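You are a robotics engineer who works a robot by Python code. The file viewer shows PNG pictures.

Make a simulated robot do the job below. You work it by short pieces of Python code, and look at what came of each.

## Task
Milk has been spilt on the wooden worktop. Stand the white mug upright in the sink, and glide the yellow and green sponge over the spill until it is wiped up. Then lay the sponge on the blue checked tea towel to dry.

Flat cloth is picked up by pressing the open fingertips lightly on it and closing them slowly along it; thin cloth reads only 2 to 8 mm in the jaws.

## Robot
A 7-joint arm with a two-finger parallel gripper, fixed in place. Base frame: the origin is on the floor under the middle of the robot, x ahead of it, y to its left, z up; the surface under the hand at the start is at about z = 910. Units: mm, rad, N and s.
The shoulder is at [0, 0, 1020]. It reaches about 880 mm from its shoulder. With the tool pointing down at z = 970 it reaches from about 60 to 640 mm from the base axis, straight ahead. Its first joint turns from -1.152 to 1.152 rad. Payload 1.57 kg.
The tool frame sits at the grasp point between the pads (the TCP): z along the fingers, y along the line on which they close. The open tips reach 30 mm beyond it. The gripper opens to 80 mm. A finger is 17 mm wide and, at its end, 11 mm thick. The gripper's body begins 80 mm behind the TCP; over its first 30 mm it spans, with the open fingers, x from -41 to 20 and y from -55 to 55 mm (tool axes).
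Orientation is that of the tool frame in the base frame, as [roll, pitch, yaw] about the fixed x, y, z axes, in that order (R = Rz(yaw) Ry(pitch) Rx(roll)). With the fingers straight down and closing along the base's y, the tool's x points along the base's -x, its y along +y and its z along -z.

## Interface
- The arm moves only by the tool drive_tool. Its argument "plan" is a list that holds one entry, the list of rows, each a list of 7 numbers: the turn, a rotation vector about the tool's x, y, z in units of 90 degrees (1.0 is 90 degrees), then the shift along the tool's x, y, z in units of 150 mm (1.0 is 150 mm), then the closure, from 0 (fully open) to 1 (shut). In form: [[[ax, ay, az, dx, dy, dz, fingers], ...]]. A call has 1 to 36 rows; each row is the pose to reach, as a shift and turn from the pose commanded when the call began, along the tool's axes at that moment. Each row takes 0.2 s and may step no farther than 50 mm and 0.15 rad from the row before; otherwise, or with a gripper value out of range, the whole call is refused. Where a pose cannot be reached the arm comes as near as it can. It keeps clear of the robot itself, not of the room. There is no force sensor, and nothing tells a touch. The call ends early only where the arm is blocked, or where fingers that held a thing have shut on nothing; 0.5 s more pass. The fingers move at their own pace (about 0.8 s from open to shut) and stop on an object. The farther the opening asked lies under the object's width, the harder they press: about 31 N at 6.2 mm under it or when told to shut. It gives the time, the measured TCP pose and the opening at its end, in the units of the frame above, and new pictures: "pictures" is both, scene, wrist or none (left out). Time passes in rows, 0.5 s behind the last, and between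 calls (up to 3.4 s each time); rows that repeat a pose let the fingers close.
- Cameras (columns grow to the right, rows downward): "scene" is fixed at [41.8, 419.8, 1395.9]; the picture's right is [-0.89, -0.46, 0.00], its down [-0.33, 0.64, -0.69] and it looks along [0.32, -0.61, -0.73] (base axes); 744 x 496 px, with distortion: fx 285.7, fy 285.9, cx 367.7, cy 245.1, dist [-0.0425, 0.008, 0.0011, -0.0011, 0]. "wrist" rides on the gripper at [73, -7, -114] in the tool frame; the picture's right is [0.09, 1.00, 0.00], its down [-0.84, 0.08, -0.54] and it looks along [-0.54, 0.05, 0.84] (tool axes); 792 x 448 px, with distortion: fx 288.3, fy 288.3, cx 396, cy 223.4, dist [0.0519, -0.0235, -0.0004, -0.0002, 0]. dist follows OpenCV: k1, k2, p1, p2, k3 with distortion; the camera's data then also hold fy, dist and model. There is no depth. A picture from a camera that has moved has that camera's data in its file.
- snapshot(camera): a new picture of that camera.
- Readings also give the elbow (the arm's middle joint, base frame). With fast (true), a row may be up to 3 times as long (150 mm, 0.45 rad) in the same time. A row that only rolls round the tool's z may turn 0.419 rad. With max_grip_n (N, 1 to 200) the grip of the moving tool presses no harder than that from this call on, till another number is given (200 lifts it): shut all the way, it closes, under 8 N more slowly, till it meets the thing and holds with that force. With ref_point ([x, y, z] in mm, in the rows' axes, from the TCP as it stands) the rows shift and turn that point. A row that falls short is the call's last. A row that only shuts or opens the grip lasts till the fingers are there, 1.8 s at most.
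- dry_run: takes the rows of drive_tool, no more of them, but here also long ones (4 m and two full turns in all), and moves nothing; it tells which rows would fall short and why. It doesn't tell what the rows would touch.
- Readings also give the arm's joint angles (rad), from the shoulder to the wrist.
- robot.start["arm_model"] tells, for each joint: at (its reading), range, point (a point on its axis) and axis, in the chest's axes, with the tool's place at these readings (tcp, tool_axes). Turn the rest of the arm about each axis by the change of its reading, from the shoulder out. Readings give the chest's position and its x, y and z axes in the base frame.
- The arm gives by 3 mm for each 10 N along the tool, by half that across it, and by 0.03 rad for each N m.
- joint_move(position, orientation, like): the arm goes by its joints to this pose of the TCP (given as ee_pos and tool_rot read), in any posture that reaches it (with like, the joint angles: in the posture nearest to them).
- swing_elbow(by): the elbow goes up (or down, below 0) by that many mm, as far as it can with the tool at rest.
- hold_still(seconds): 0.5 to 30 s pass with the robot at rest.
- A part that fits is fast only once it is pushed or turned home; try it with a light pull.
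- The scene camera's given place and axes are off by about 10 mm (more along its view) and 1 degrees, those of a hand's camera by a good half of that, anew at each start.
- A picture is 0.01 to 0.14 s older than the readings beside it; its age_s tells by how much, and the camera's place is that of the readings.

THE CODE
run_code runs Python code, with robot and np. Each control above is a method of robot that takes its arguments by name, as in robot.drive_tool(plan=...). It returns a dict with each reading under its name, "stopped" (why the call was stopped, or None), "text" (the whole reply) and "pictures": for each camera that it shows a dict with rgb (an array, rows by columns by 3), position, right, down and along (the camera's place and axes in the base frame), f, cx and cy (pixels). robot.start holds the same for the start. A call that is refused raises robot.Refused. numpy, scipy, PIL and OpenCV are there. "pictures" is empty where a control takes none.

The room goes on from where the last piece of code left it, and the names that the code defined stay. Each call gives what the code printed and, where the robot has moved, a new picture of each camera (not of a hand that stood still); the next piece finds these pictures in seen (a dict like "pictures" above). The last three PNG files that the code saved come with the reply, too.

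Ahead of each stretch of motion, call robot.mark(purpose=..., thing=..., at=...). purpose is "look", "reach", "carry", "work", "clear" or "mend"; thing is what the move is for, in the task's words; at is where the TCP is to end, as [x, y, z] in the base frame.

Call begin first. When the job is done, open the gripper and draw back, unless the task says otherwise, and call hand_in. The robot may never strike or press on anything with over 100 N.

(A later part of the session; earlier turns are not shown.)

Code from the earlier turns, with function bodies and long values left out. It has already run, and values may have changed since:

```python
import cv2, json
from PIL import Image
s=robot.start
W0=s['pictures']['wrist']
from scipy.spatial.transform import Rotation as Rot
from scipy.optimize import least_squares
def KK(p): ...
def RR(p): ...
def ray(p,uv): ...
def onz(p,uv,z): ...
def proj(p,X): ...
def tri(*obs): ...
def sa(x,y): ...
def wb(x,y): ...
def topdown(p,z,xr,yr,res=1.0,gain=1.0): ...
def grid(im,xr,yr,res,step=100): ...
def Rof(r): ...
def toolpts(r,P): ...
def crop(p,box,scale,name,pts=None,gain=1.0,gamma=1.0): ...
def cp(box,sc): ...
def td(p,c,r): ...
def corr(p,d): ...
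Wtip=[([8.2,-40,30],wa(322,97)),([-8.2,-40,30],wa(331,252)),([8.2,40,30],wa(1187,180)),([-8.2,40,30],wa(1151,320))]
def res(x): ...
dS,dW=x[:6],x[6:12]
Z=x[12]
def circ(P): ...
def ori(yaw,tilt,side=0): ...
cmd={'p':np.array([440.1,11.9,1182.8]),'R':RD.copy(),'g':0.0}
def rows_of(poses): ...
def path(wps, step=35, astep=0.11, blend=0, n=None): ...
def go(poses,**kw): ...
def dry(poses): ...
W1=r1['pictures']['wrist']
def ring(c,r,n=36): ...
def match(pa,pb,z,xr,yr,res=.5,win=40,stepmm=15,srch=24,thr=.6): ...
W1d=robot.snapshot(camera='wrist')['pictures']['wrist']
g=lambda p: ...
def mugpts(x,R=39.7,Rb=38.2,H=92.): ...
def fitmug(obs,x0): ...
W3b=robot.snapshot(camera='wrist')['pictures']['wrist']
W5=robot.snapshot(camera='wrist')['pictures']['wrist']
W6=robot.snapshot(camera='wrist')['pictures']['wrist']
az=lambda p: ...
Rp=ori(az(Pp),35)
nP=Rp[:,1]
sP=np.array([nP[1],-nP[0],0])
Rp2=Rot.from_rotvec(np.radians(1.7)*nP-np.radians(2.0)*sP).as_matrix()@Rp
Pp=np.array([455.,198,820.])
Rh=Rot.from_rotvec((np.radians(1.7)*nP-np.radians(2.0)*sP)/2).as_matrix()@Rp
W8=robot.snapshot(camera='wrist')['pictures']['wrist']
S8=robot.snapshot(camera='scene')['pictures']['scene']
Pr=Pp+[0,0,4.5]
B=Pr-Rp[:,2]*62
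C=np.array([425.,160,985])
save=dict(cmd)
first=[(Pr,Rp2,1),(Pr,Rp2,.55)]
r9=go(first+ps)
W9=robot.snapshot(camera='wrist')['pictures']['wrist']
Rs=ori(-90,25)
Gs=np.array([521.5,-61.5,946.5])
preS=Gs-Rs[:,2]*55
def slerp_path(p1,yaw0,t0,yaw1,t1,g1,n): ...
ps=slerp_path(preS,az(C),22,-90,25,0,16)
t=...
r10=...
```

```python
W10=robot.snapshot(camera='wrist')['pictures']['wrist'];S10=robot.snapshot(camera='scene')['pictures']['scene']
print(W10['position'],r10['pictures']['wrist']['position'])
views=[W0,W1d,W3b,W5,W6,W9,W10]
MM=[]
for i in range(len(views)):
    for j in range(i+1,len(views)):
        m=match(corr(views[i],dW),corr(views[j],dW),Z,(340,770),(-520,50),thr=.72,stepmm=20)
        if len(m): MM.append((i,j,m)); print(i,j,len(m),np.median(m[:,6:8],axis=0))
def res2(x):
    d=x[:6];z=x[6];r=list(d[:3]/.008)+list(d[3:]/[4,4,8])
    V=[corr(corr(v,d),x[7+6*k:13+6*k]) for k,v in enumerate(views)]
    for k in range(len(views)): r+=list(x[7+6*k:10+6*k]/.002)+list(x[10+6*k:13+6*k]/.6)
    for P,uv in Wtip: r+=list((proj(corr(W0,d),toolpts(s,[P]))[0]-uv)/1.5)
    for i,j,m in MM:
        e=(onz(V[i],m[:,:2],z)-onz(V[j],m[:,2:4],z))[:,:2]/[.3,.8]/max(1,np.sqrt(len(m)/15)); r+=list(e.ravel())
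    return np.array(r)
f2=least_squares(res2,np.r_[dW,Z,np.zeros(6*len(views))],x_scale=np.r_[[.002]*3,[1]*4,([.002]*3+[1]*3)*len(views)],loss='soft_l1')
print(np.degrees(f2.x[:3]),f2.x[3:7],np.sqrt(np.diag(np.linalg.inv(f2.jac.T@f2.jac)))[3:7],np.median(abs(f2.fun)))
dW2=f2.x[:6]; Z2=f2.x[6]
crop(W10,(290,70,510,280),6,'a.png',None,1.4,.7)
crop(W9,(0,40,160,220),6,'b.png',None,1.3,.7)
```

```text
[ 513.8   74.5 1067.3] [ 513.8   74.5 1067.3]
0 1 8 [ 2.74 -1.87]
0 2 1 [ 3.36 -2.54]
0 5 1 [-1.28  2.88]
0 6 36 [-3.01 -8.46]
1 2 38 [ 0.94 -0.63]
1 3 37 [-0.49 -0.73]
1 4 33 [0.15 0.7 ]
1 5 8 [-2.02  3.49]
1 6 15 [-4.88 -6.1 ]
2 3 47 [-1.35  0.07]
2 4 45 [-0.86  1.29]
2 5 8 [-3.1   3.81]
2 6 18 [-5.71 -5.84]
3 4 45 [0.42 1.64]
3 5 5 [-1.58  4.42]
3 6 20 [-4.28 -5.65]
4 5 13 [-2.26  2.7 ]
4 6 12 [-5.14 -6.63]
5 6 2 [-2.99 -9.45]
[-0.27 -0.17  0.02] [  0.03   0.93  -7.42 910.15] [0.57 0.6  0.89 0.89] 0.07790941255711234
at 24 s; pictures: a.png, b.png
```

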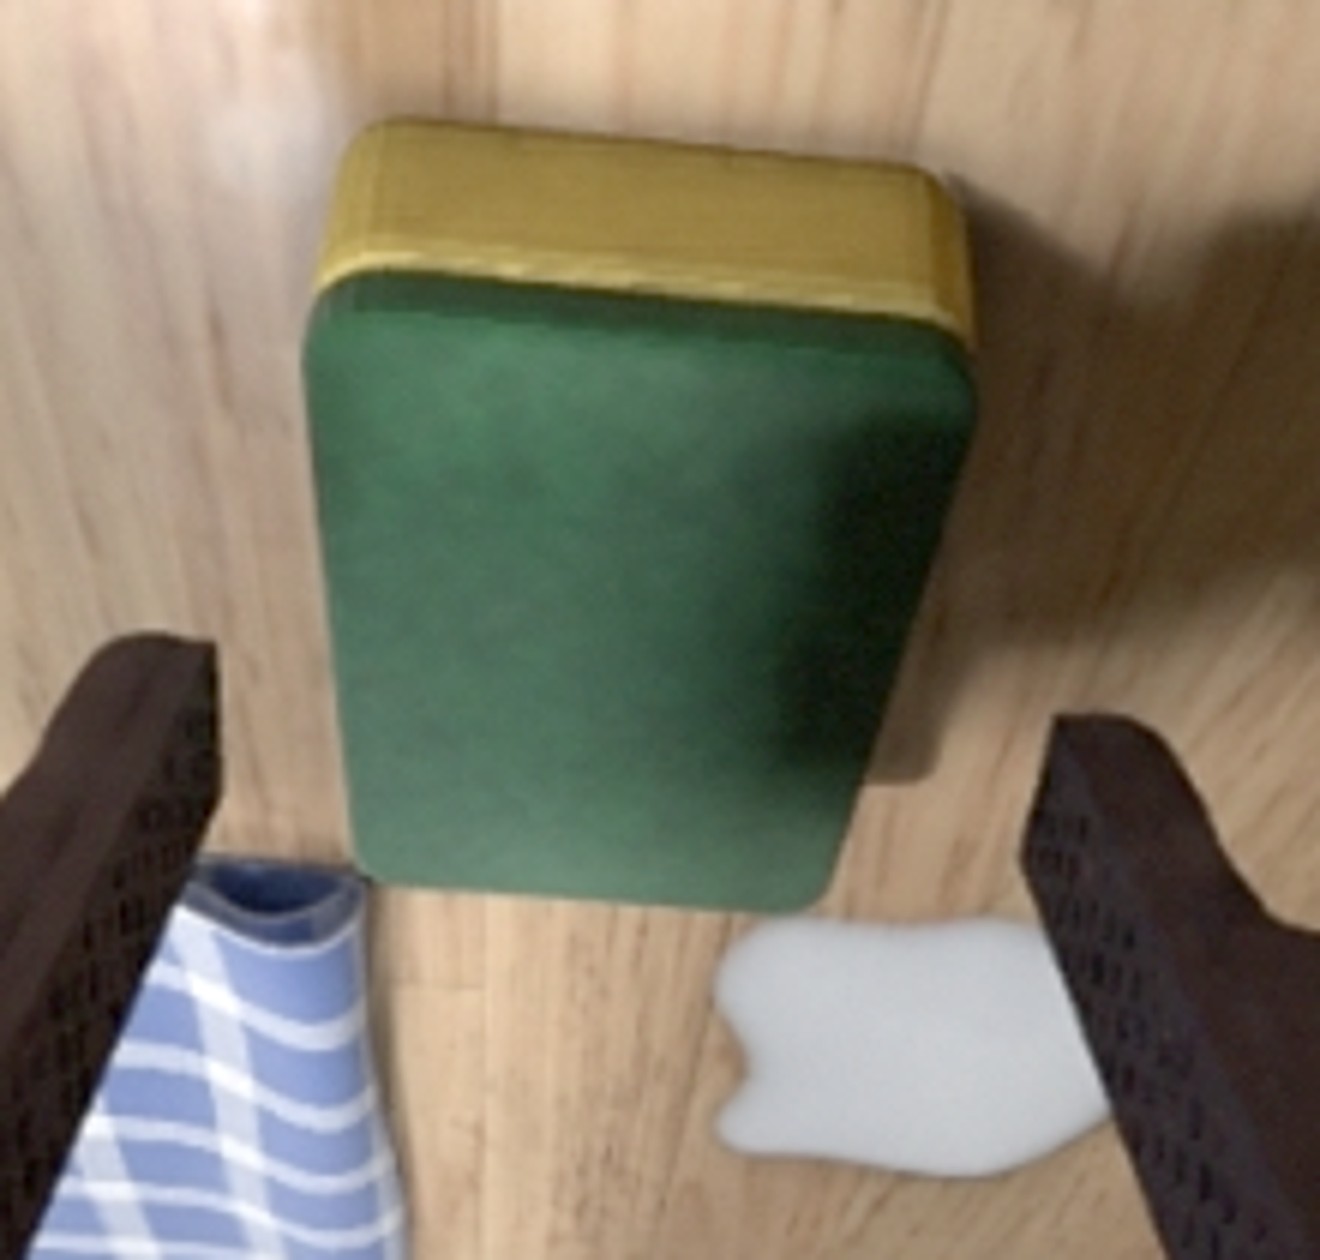

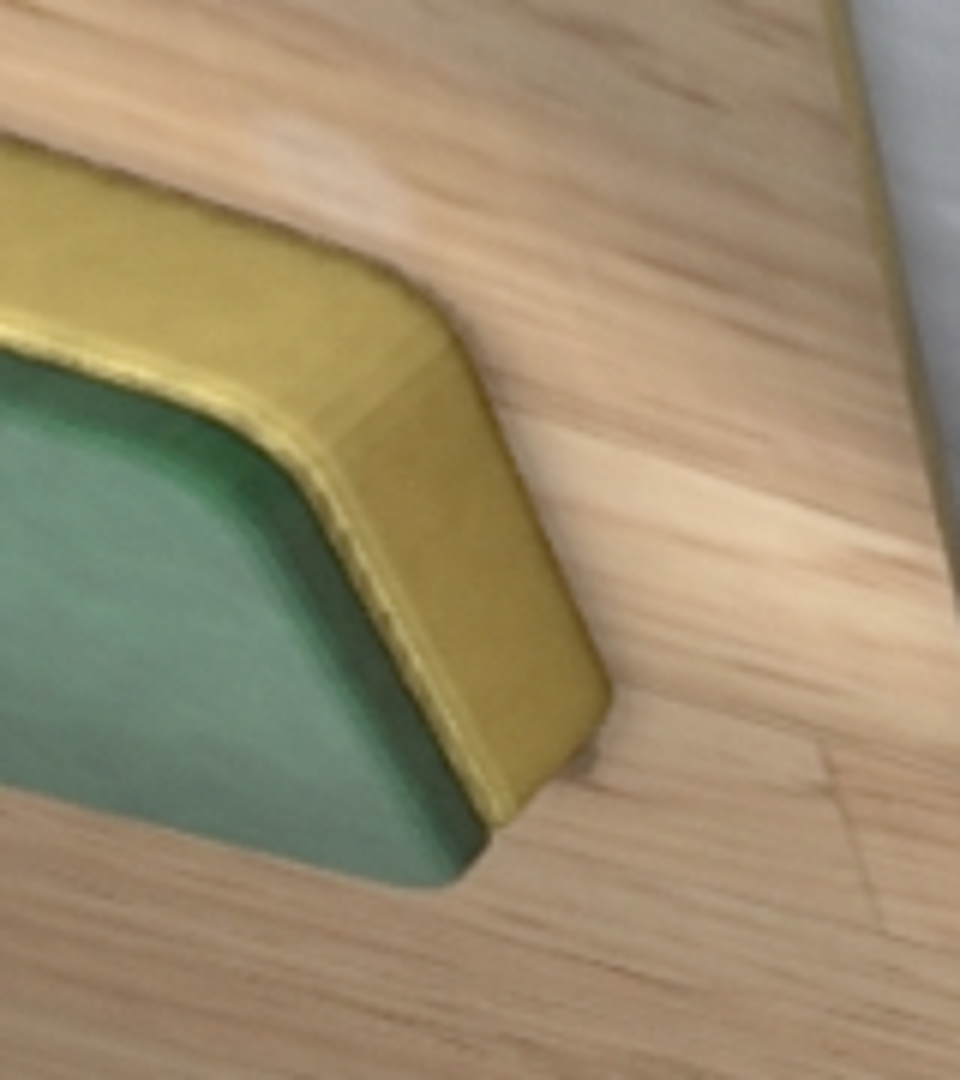

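```python
dW=dW2; Z=Z2
c6=cp((290,70),6); Wc=corr(W10,dW)
for z in (936,939,942):
    print(z,onz(Wc,[c6(*q) for q in [(308,420),(350,840),(420,888),(760,912),(842,850),(970,440),(450,315),(850,352)]],z)[:,:2].ravel())
    print('  W0',onz(corr(W0,dW),[td(W0,727,302),td(W0,726,231),td(W0,828,301)],z)[:,:2].ravel())
print('bottom edge',onz(Wc,[c6(430,118),c6(880,162)],911))
print('W9 bottom',onz(corr(W9,dW),[cp((0,40),6)(*q) for q in [(20,135),(320,238),(485,400),(600,660)]],911))
xr3,yr3=(440,770),(-400,30)
Image.fromarray(np.hstack([grid(topdown(corr(p,d),Z,xr3,yr3,.6,1.4),xr3,yr3,.6,50) for p,d in((S10,dS),(W10,dW))])).save('c.png')
```

```text
936 [ 485.29  -42.58  484.93 -115.97  494.17 -126.62  542.89 -126.48  551.77 -109.76  551.7   -37.84  499.75  -28.34  537.82  -28.5 ]
  W0 [ 486.23  -24.72  553.41  -23.61  487.3  -120.47]
939 [ 485.91  -39.88  485.56 -111.64  494.6  -122.06  542.25 -121.92  550.92 -105.57  550.86  -35.24  500.05  -25.95  537.29  -26.1 ]
  W0 [ 485.22  -24.48  551.86  -23.38  486.29 -119.46]
942 [ 486.54  -37.17  486.19 -107.31  495.03 -117.5   541.6  -117.36  550.08 -101.38  550.02  -32.64  500.35  -23.55  536.75  -23.7 ]
  W0 [ 484.22  -24.24  550.31  -23.16  485.28 -118.44]
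bottom edge [[495.57 -25.07 911.  ]
 [541.   -25.2  911.  ]]
W9 bottom [[486.78 -57.38 911.  ]
 [487.14 -32.98 911.  ]
 [502.23 -24.   911.  ]
 [540.88 -23.79 911.  ]]
at 24 s; pictures: c.png
```

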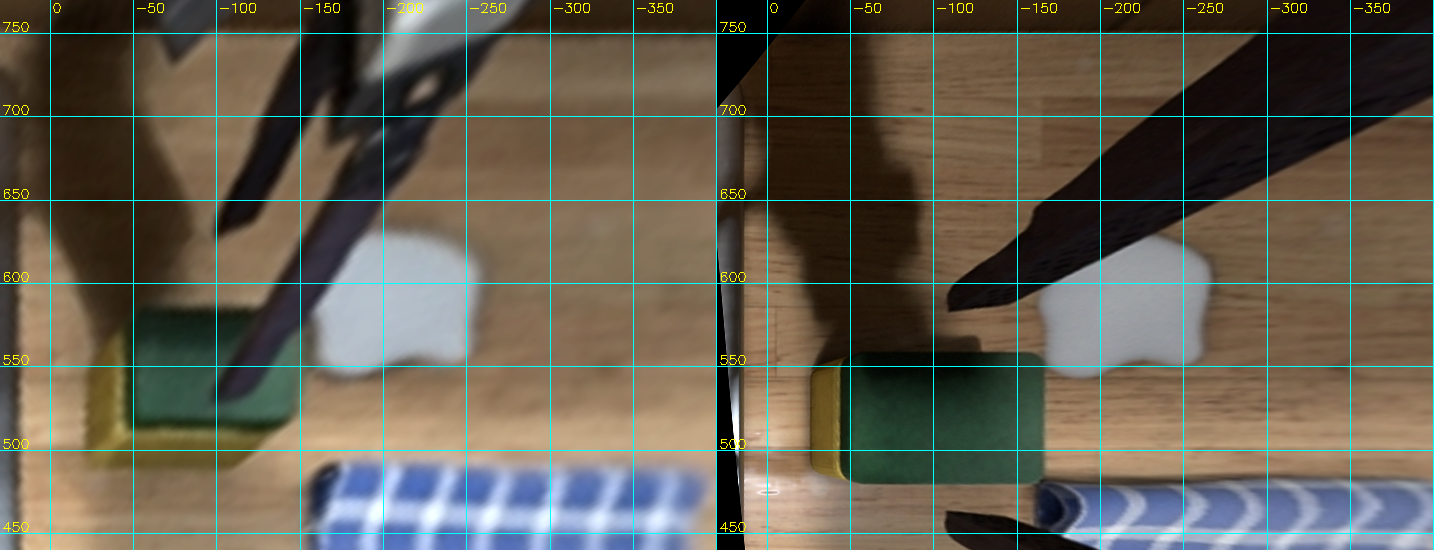

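```python
Gs=np.array([518.8,-63,950.])
robot.mark(purpose='reach',thing='yellow and green sponge',at=[float(v) for v in Gs])
r11=go(path([(Gs-Rs[:,2]*35,Rs,0),(Gs,Rs,0)],step=20,blend=10)+[(Gs,Rs,1)],max_grip_n=16)
W11=robot.snapshot(camera='wrist')['pictures']['wrist'];S11=robot.snapshot(camera='scene')['pictures']['scene']
crop(W11,(270,70,540,320),5,'a.png',None,1.4,.7)
crop(S11,(240,130,340,220),10,'b.png',None,1.3,.8)
```

```text
time: 28.6
ee_pos: [520.0, -62.5, 950.5]
tool_rot: [-3.14, 0.441, 1.568]
gripper_width: 32.1
joint angles: [-0.059, 0.599, 0.215, 1.306, -0.497, 1.107, 1.878]
elbow: [254.7, 14.2, 1278.2]
joints allow a turn about the tool's z of: [1.047, -4.887]
chest position: [-0.8, -0.6, 1019.0]
chest axes: [[1.0, 0.0, 0.0], [0.0, 1.0, 0.0], [0.0, 0.0, 1.0]]
rows 6 stopped None pos err [1.2 0.5 0.5] rot err deg [-0.27  0.08 -0.2 ]
at 29 s; pictures: scene, wrist, a.png, b.png
```

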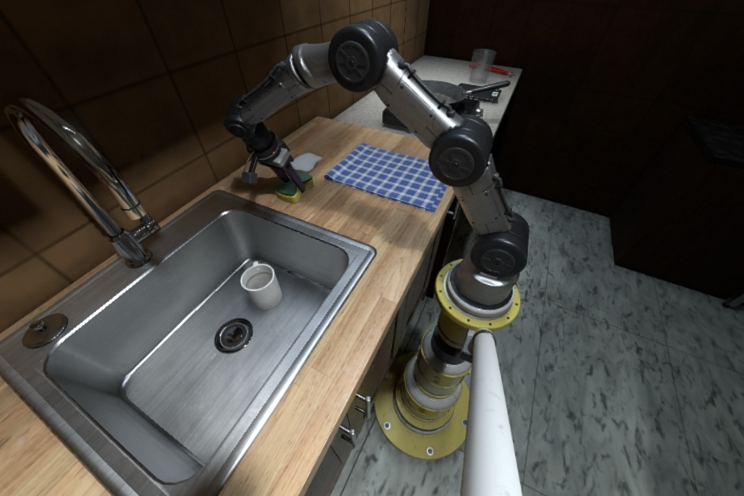

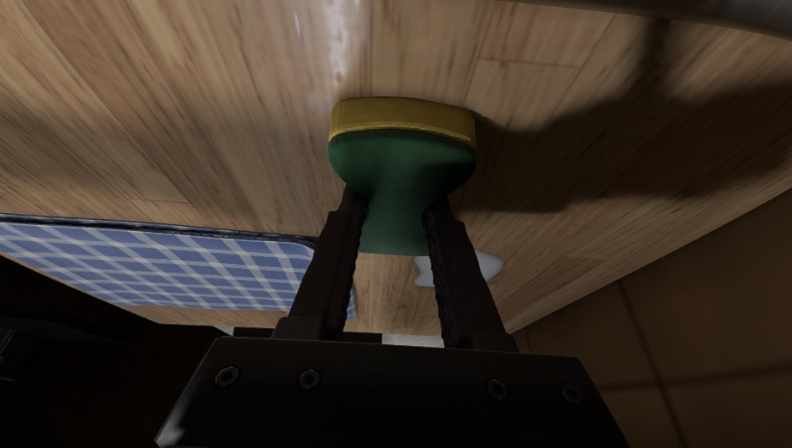

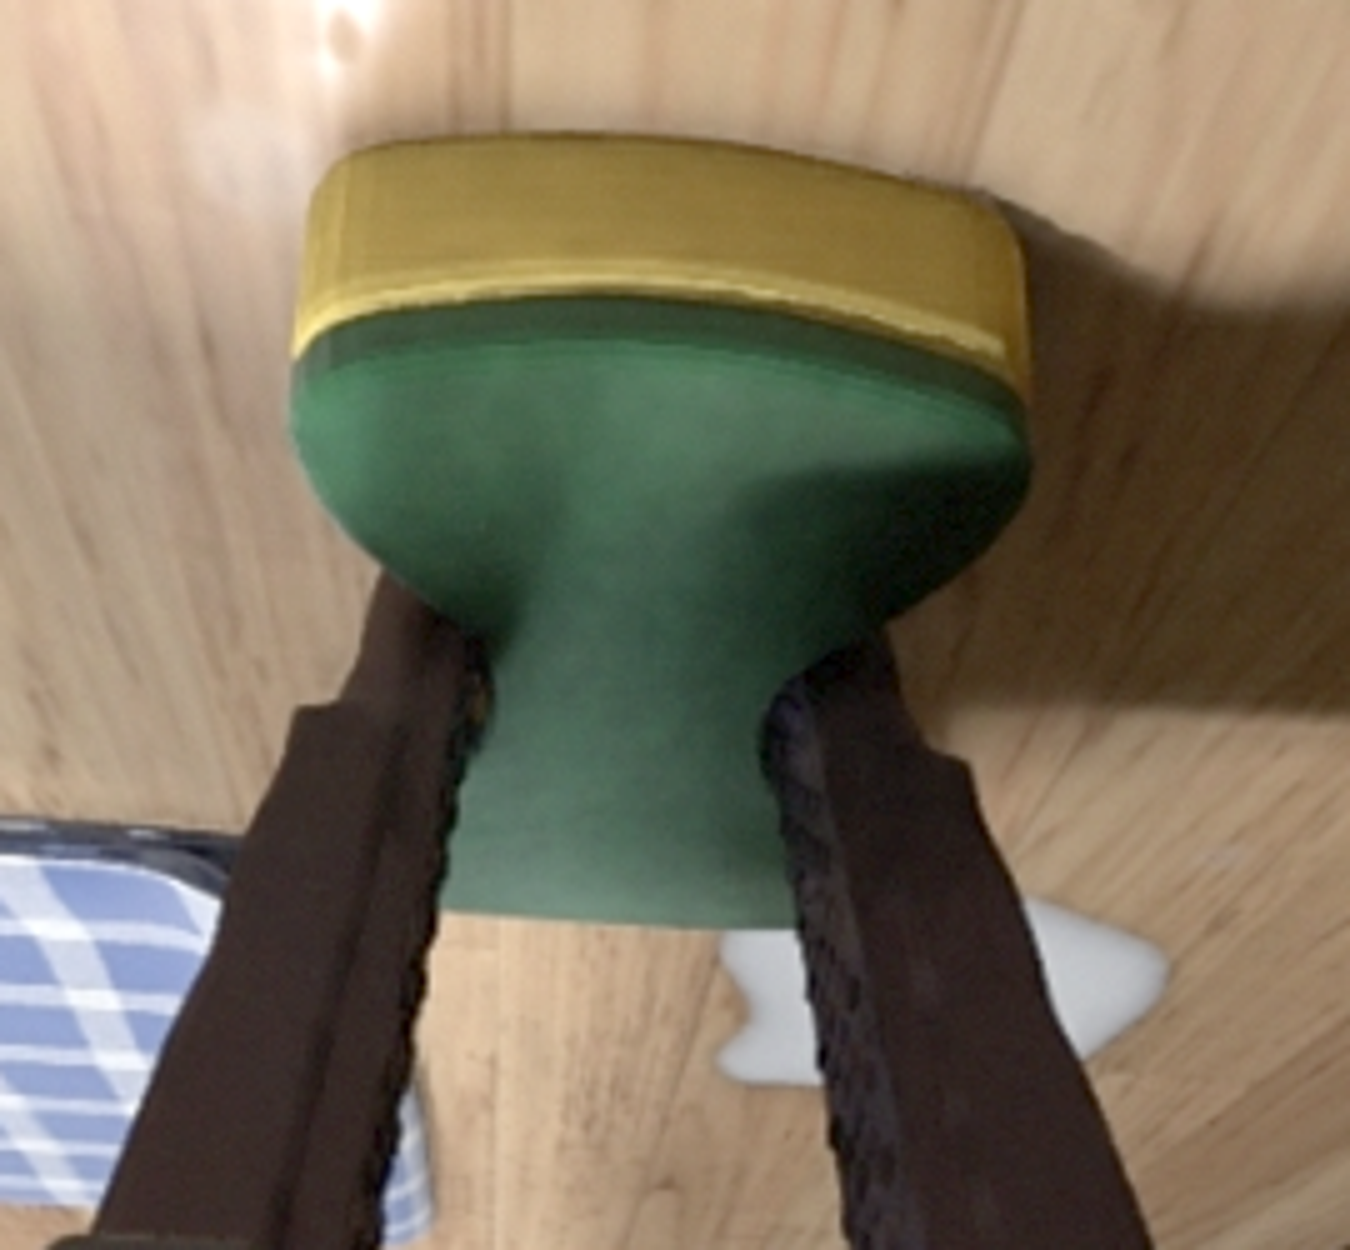

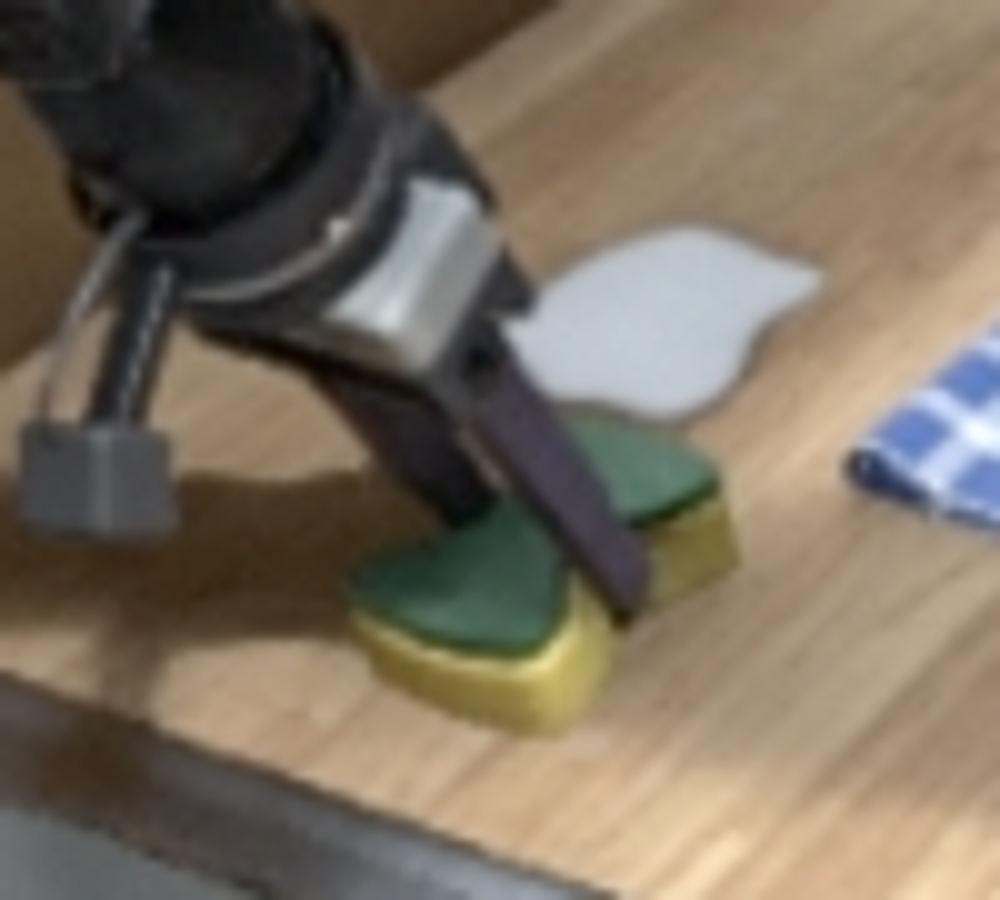

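```python
gw=.4; zw=947.5
st=np.array([611,-92,zw])
save=dict(cmd)
p1=path([([535,-67,962],Rs,gw),([600,-86,962],Rs,gw),(st,Rs,gw)],step=26,blend=12); p1=[(p,R,gw) for p,R,g in p1]
cmd.update(p=st,g=gw)
en=np.array([566,-88,zw])
p2=path([([611,-250,zw],Rs,gw),([566,-250,zw],Rs,gw),(en,Rs,gw)],step=12,blend=20)
cmd.update(save); print(len(p1),len(p2))
t=robot.dry_run(plan=[rows_of(p1[-1:]+p2)])['text']; print(t)
if t.startswith('every row'):
    robot.mark(purpose='carry',thing='yellow and green sponge',at=[float(v) for v in st])
    r12=go(p1)
    if 40<r12['gripper_width']<56 and r12['stopped'] is None:
        robot.mark(purpose='work',thing='spill',at=[float(v) for v in en])
        r13=go(p2)
W13=robot.snapshot(camera='wrist')['pictures']['wrist'];S13=robot.snapshot(camera='scene')['pictures']['scene']
crop(W13,(240,70,570,350),4,'a.png',None,1.4,.7)
crop(S13,(240,120,350,220),10,'b.png',None,1.3,.8)
```

```text
7 32
every row is in reach
time: 30.2
ee_pos: [610.7, -92.1, 949.8]
tool_rot: [3.139, 0.436, 1.566]
gripper_width: 48.1
joint angles: [-0.003, 0.962, 0.047, 0.829, -0.45, 1.328, 1.695]
elbow: [322.8, -0.2, 1199.5]
joints allow a turn about the tool's z of: [1.222, -4.538]
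chest position: [-0.9, -0.6, 1019.0]
chest axes: [[1.0, 0.0, 0.0001], [0.0, 1.0, 0.0], [-0.0001, 0.0, 1.0]]
rows 7 stopped None pos err [-0.3 -0.1  2.3] rot err deg [ 0.02 -0.13 -0.21]
time: 36.9
ee_pos: [565.3, -88.1, 947.3]
tool_rot: [3.136, 0.441, 1.567]
gripper_width: 48.1
joint angles: [-0.01, 0.742, 0.183, 1.08, -0.48, 1.182, 1.78]
elbow: [292.5, 1.9, 1245.1]
joints allow a turn about the tool's z of: [1.222, -4.712]
chest position: [-0.8, -0.6, 1019.0]
chest axes: [[1.0, 0.0, 0.0001], [0.0, 1.0, 0.0], [-0.0001, 0.0, 1.0]]
rows 32 stopped None pos err [-0.7 -0.1 -0.2] rot err deg [-0.27 -0.29 -0.08]
at 37 s; pictures: scene, wrist, a.png, b.png
```

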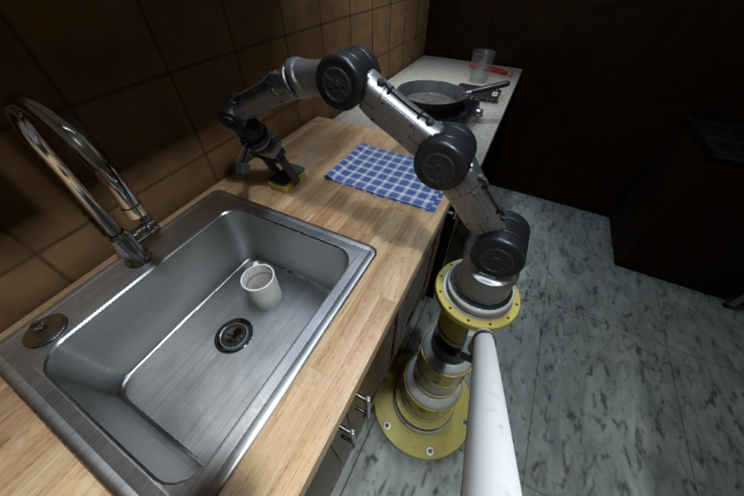

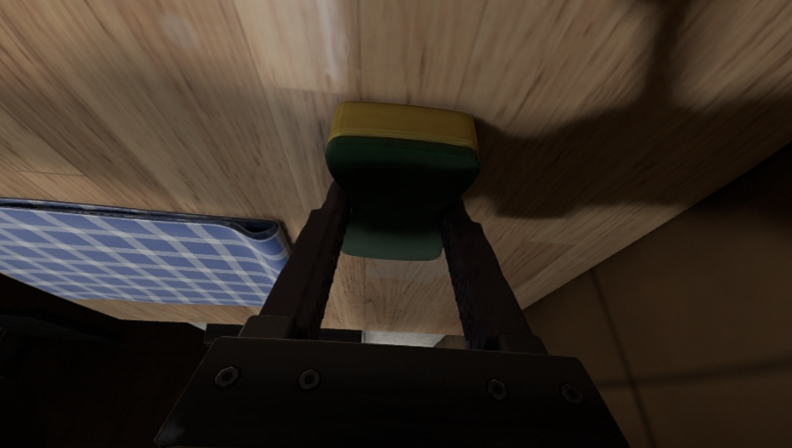

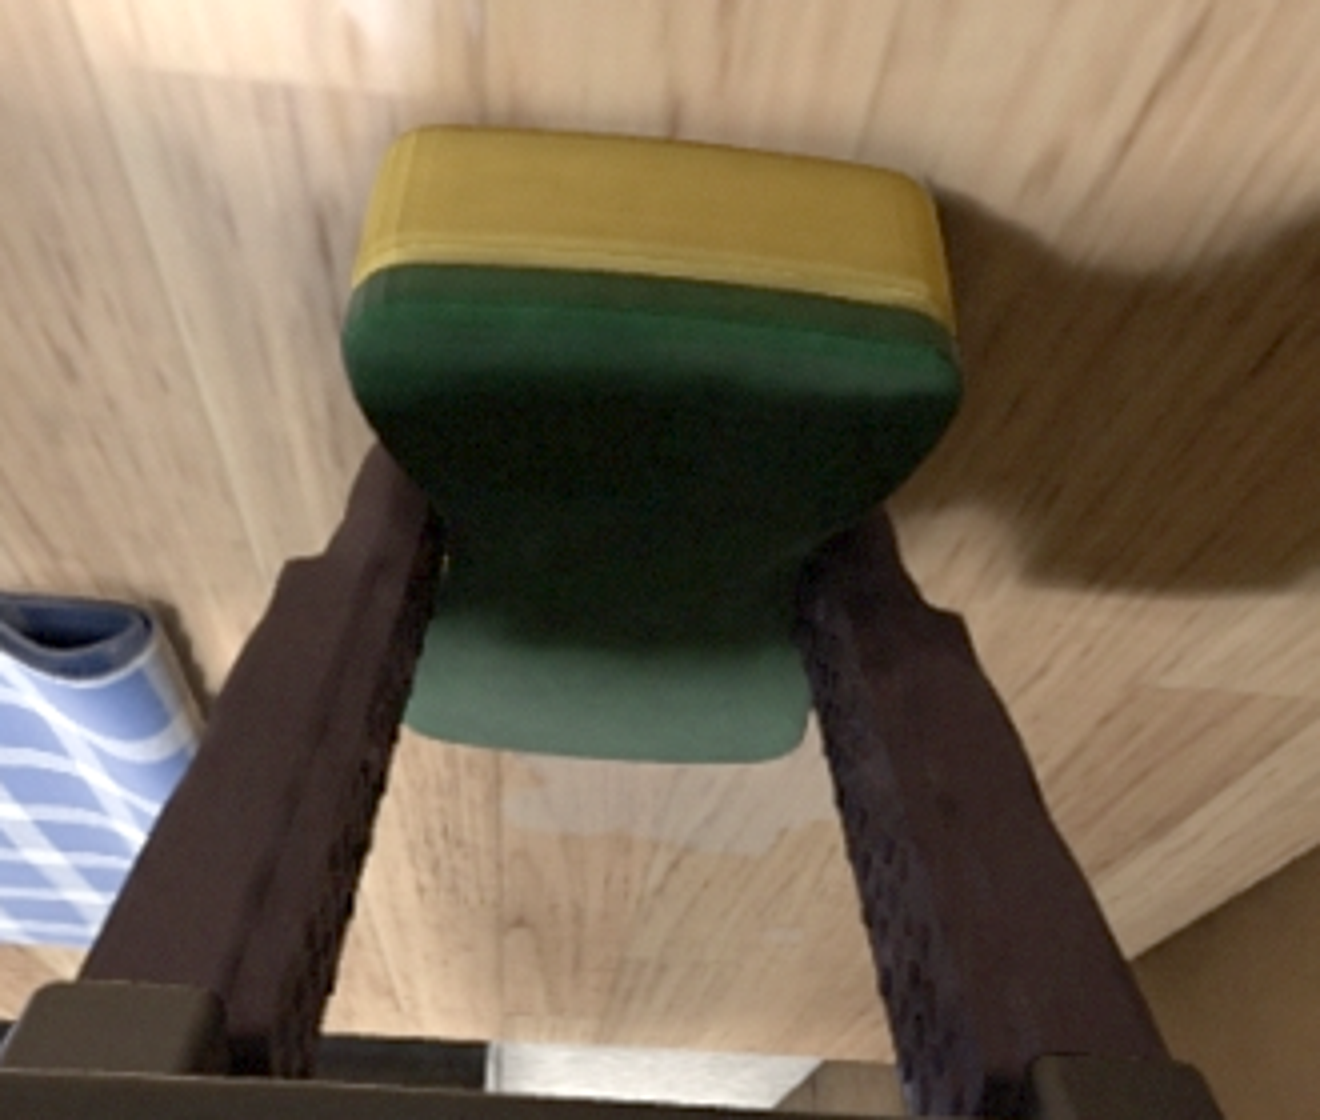

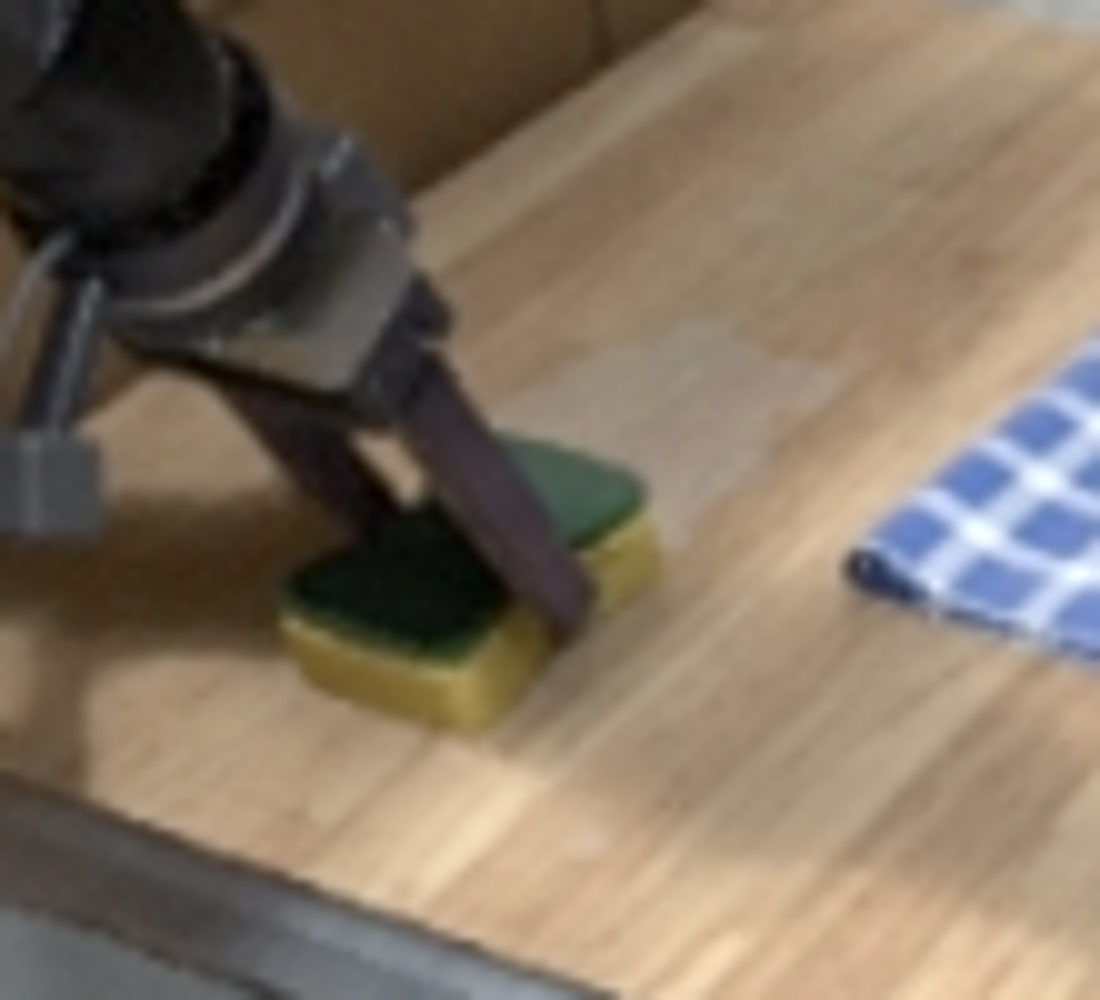

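```python
def avg(cam,n=6):
    ps=[robot.snapshot(camera=cam)['pictures'][cam] for _ in range(n)]
    q=dict(ps[-1]); q['rgb']=np.mean([p['rgb'] for p in ps],axis=0).round().astype('u1'); return q
xr3,yr3=(470,760),(-420,10)
def filmmap(p,d,z):
    a=topdown(corr(p,d),z,xr3,yr3,.6).astype('f4'); a=cv2.GaussianBlur(a,(0,0),1.5)
    q=(a[...,2]+1)/(a[...,0]+1); m=np.median(q[(q<.8)&(a[...,0]>50)])
    g=np.clip((q-m+.06)/.3*255,0,255).astype('u1')
    return np.vstack([grid(topdown(corr(p,d),z,xr3,yr3,.6,1.4),xr3,yr3,.6,100),grid(np.dstack([g]*3),xr3,yr3,.6,50)])
S13=avg('scene');W13=avg('wrist')
Image.fromarray(np.hstack([filmmap(S13,dS,908),filmmap(W13,dW,Z)])).save('c.png')
```

```text
at 37 s; pictures: c.png
```

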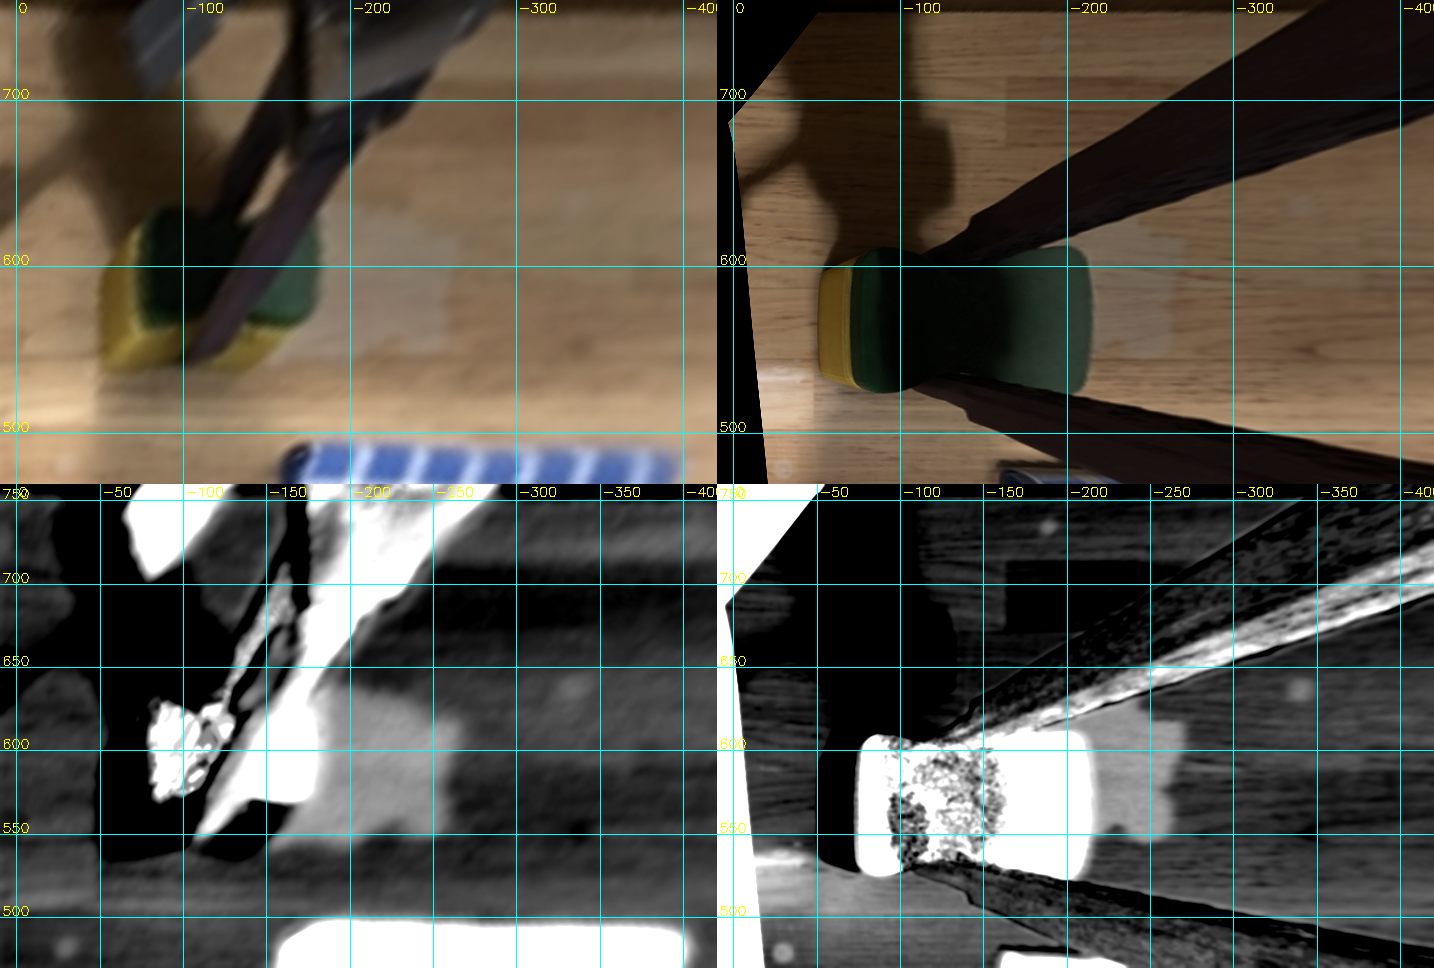

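```python
gw=.46; zw=945
en=np.array([613,-80,zw])
p3=path([([565,-104,zw],Rs,gw),([565,-268,zw],Rs,gw),([613,-268,zw],Rs,gw),(en,Rs,gw)],step=14,blend=20); p3=[(p,R,gw) for p,R,g in p3]
t=robot.dry_run(plan=[rows_of(p3)])['text']; print(t,len(p3))
if t.startswith('every row'):
    robot.mark(purpose='work',thing='spill',at=[float(v) for v in en])
    r14=go(p3)
    S14=avg('scene');W14=avg('wrist')
    crop(W14,(200,70,570,350),3.5,'a.png',None,1.4,.7)
    crop(S14,(240,120,350,220),10,'b.png',None,1.3,.8)
    Image.fromarray(np.hstack([filmmap(S14,dS,908),filmmap(W14,dW,Z)])).save('c.png')
```

```text
every row is in reach 31
time: 43.4
ee_pos: [613.0, -82.1, 947.0]
tool_rot: [3.14, 0.438, 1.566]
gripper_width: 44.9
joint angles: [-0.021, 0.955, 0.091, 0.789, -0.452, 1.342, 1.707]
elbow: [327.4, 5.3, 1198.0]
joints allow a turn about the tool's z of: [1.222, -4.712]
chest position: [-0.9, -0.7, 1019.0]
chest axes: [[1.0, 0.0, 0.0001], [0.0, 1.0, 0.0001], [-0.0001, -0.0001, 1.0]]
rows 31 stopped None pos err [ 0.  -2.1  2. ] rot err deg [-0.1  -0.08 -0.24]
at 43 s; pictures: scene, wrist, a.png, b.png, c.png
```

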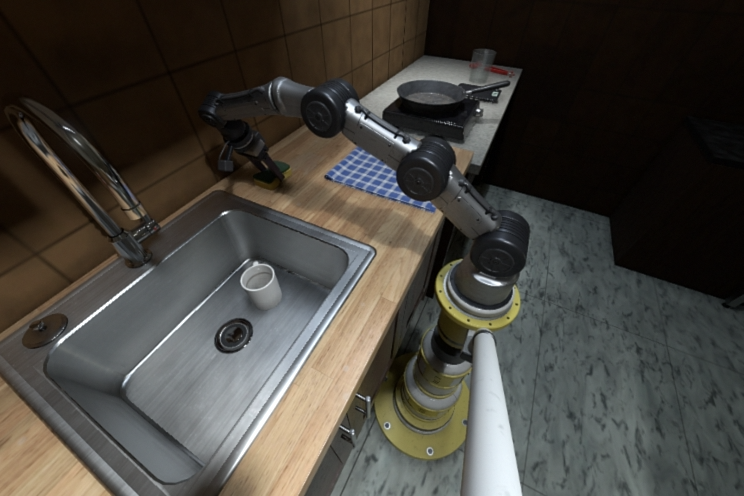

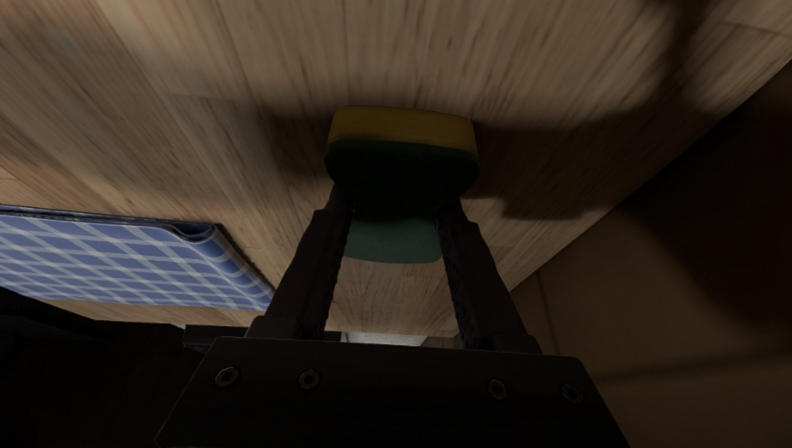

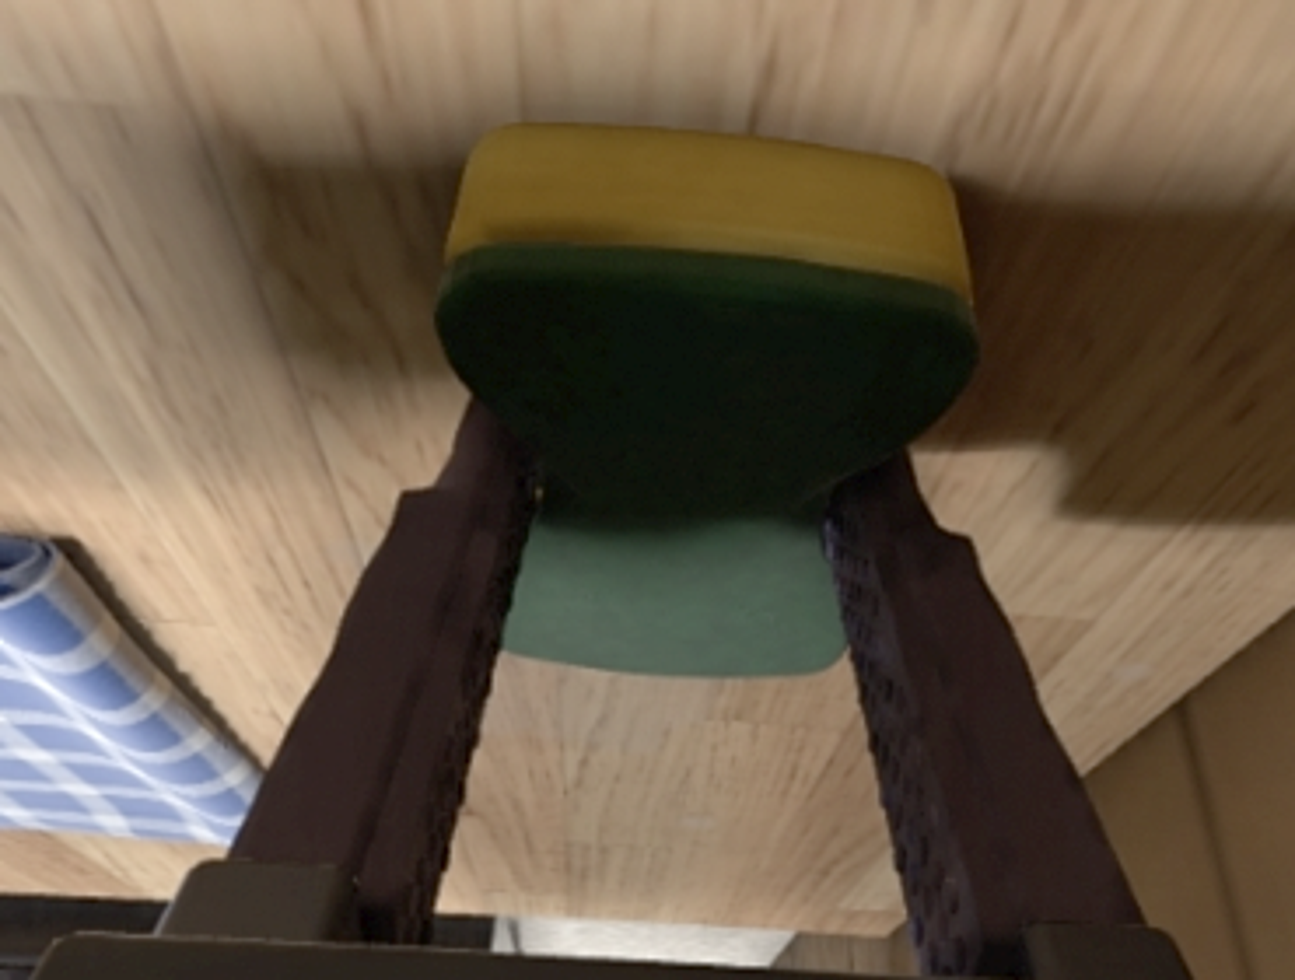

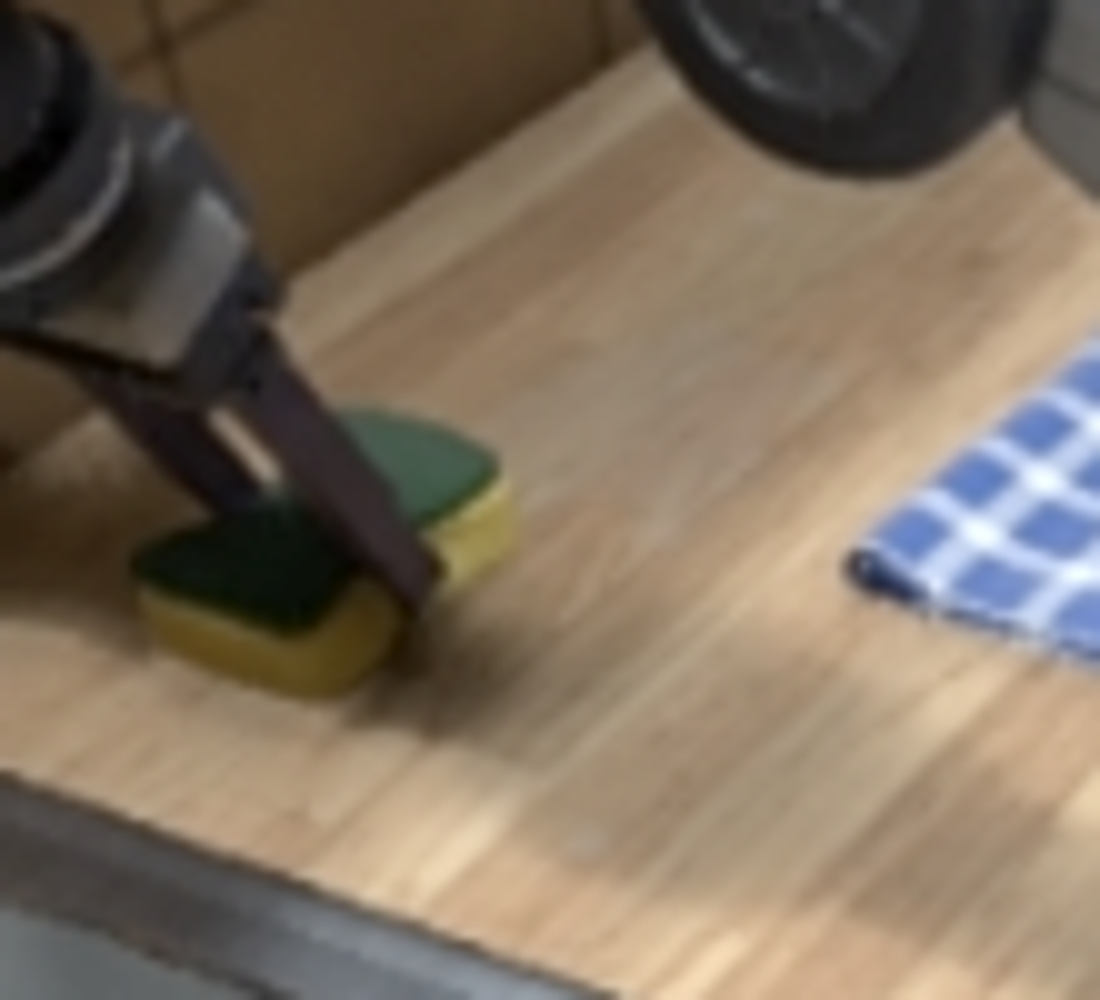

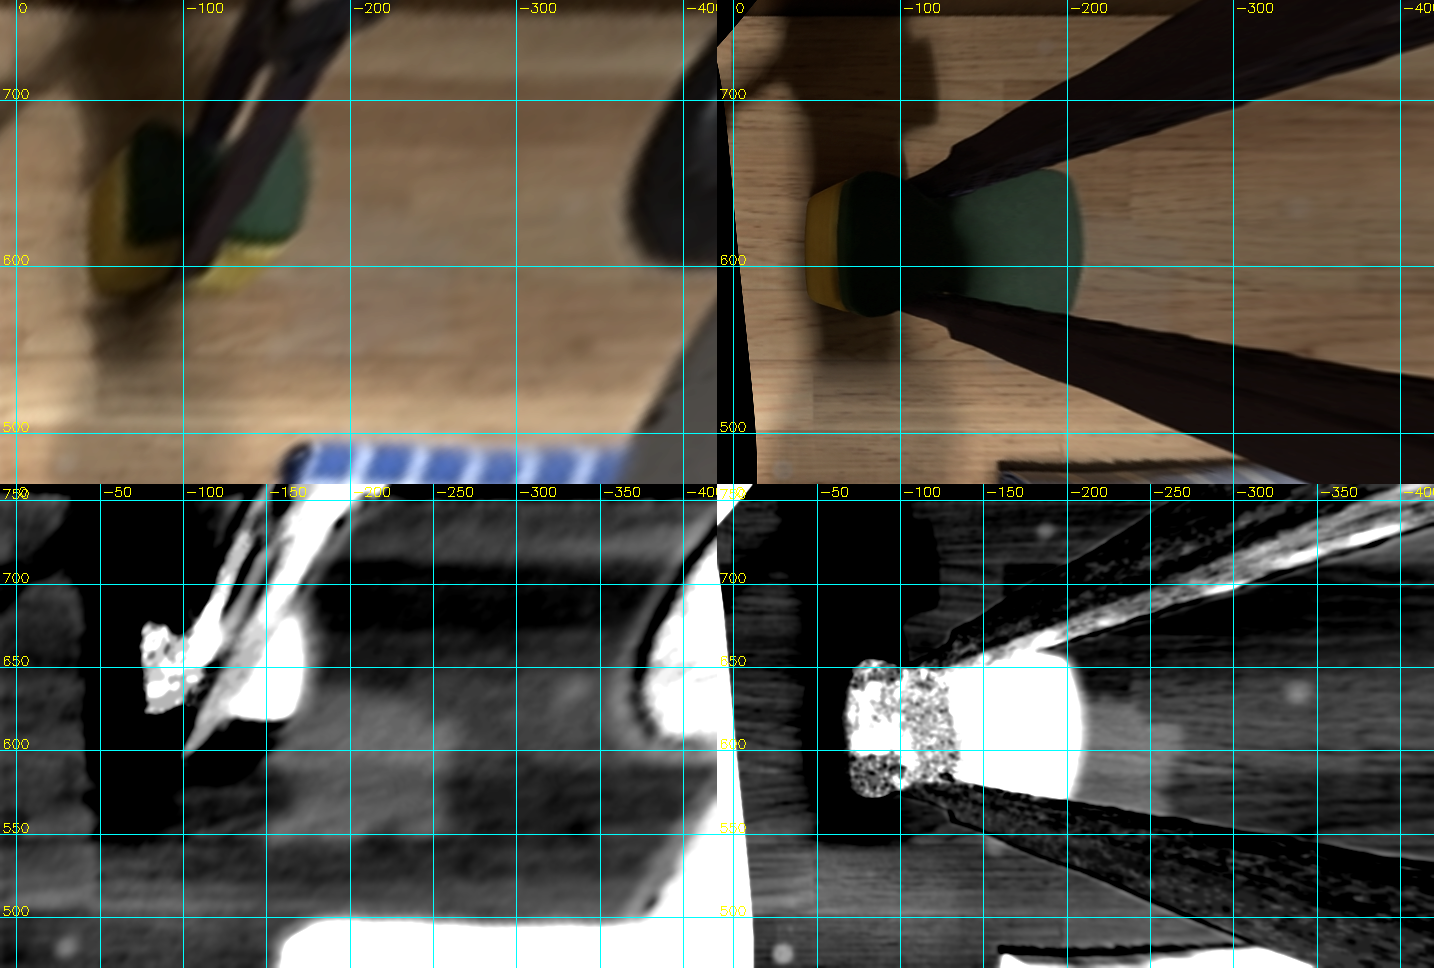

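```python
zw=944.5
en=np.array([564,-92,zw])
p4=path([([613,-266,zw],Rs,gw),([564,-266,zw],Rs,gw),(en,Rs,gw)],step=14,blend=20)
t=robot.dry_run(plan=[rows_of(p4)])['text']; print(t,len(p4))
if t.startswith('every row'):
    robot.mark(purpose='work',thing='spill',at=[float(v) for v in en])
    r15=go(p4)
    S15=avg('scene');W15=avg('wrist')
    crop(S15,(240,120,350,220),10,'b.png',None,1.3,.8)
    Image.fromarray(np.hstack([filmmap(W1,dW,Z),filmmap(W0,dW,Z)])).save('a.png')
    Image.fromarray(np.hstack([filmmap(S15,dS,908),filmmap(W15,dW,Z)])).save('c.png')
```

```text
every row is in reach 31
time: 50.1
ee_pos: [563.6, -93.6, 947.5]
tool_rot: [3.14, 0.439, 1.568]
gripper_width: 44.9
joint angles: [0.0, 0.716, 0.237, 1.056, -0.478, 1.178, 1.772]
elbow: [286.6, 1.4, 1242.1]
joints allow a turn about the tool's z of: [1.222, -4.712]
chest position: [-0.9, -0.6, 1019.0]
chest axes: [[1.0, 0.0, 0.0001], [0.0, 1.0, 0.0001], [-0.0001, -0.0001, 1.0]]
rows 31 stopped None pos err [-0.4 -1.6  3. ] rot err deg [-0.15 -0.08 -0.12]
at 50 s; pictures: scene, wrist, b.png, a.png, c.png
```

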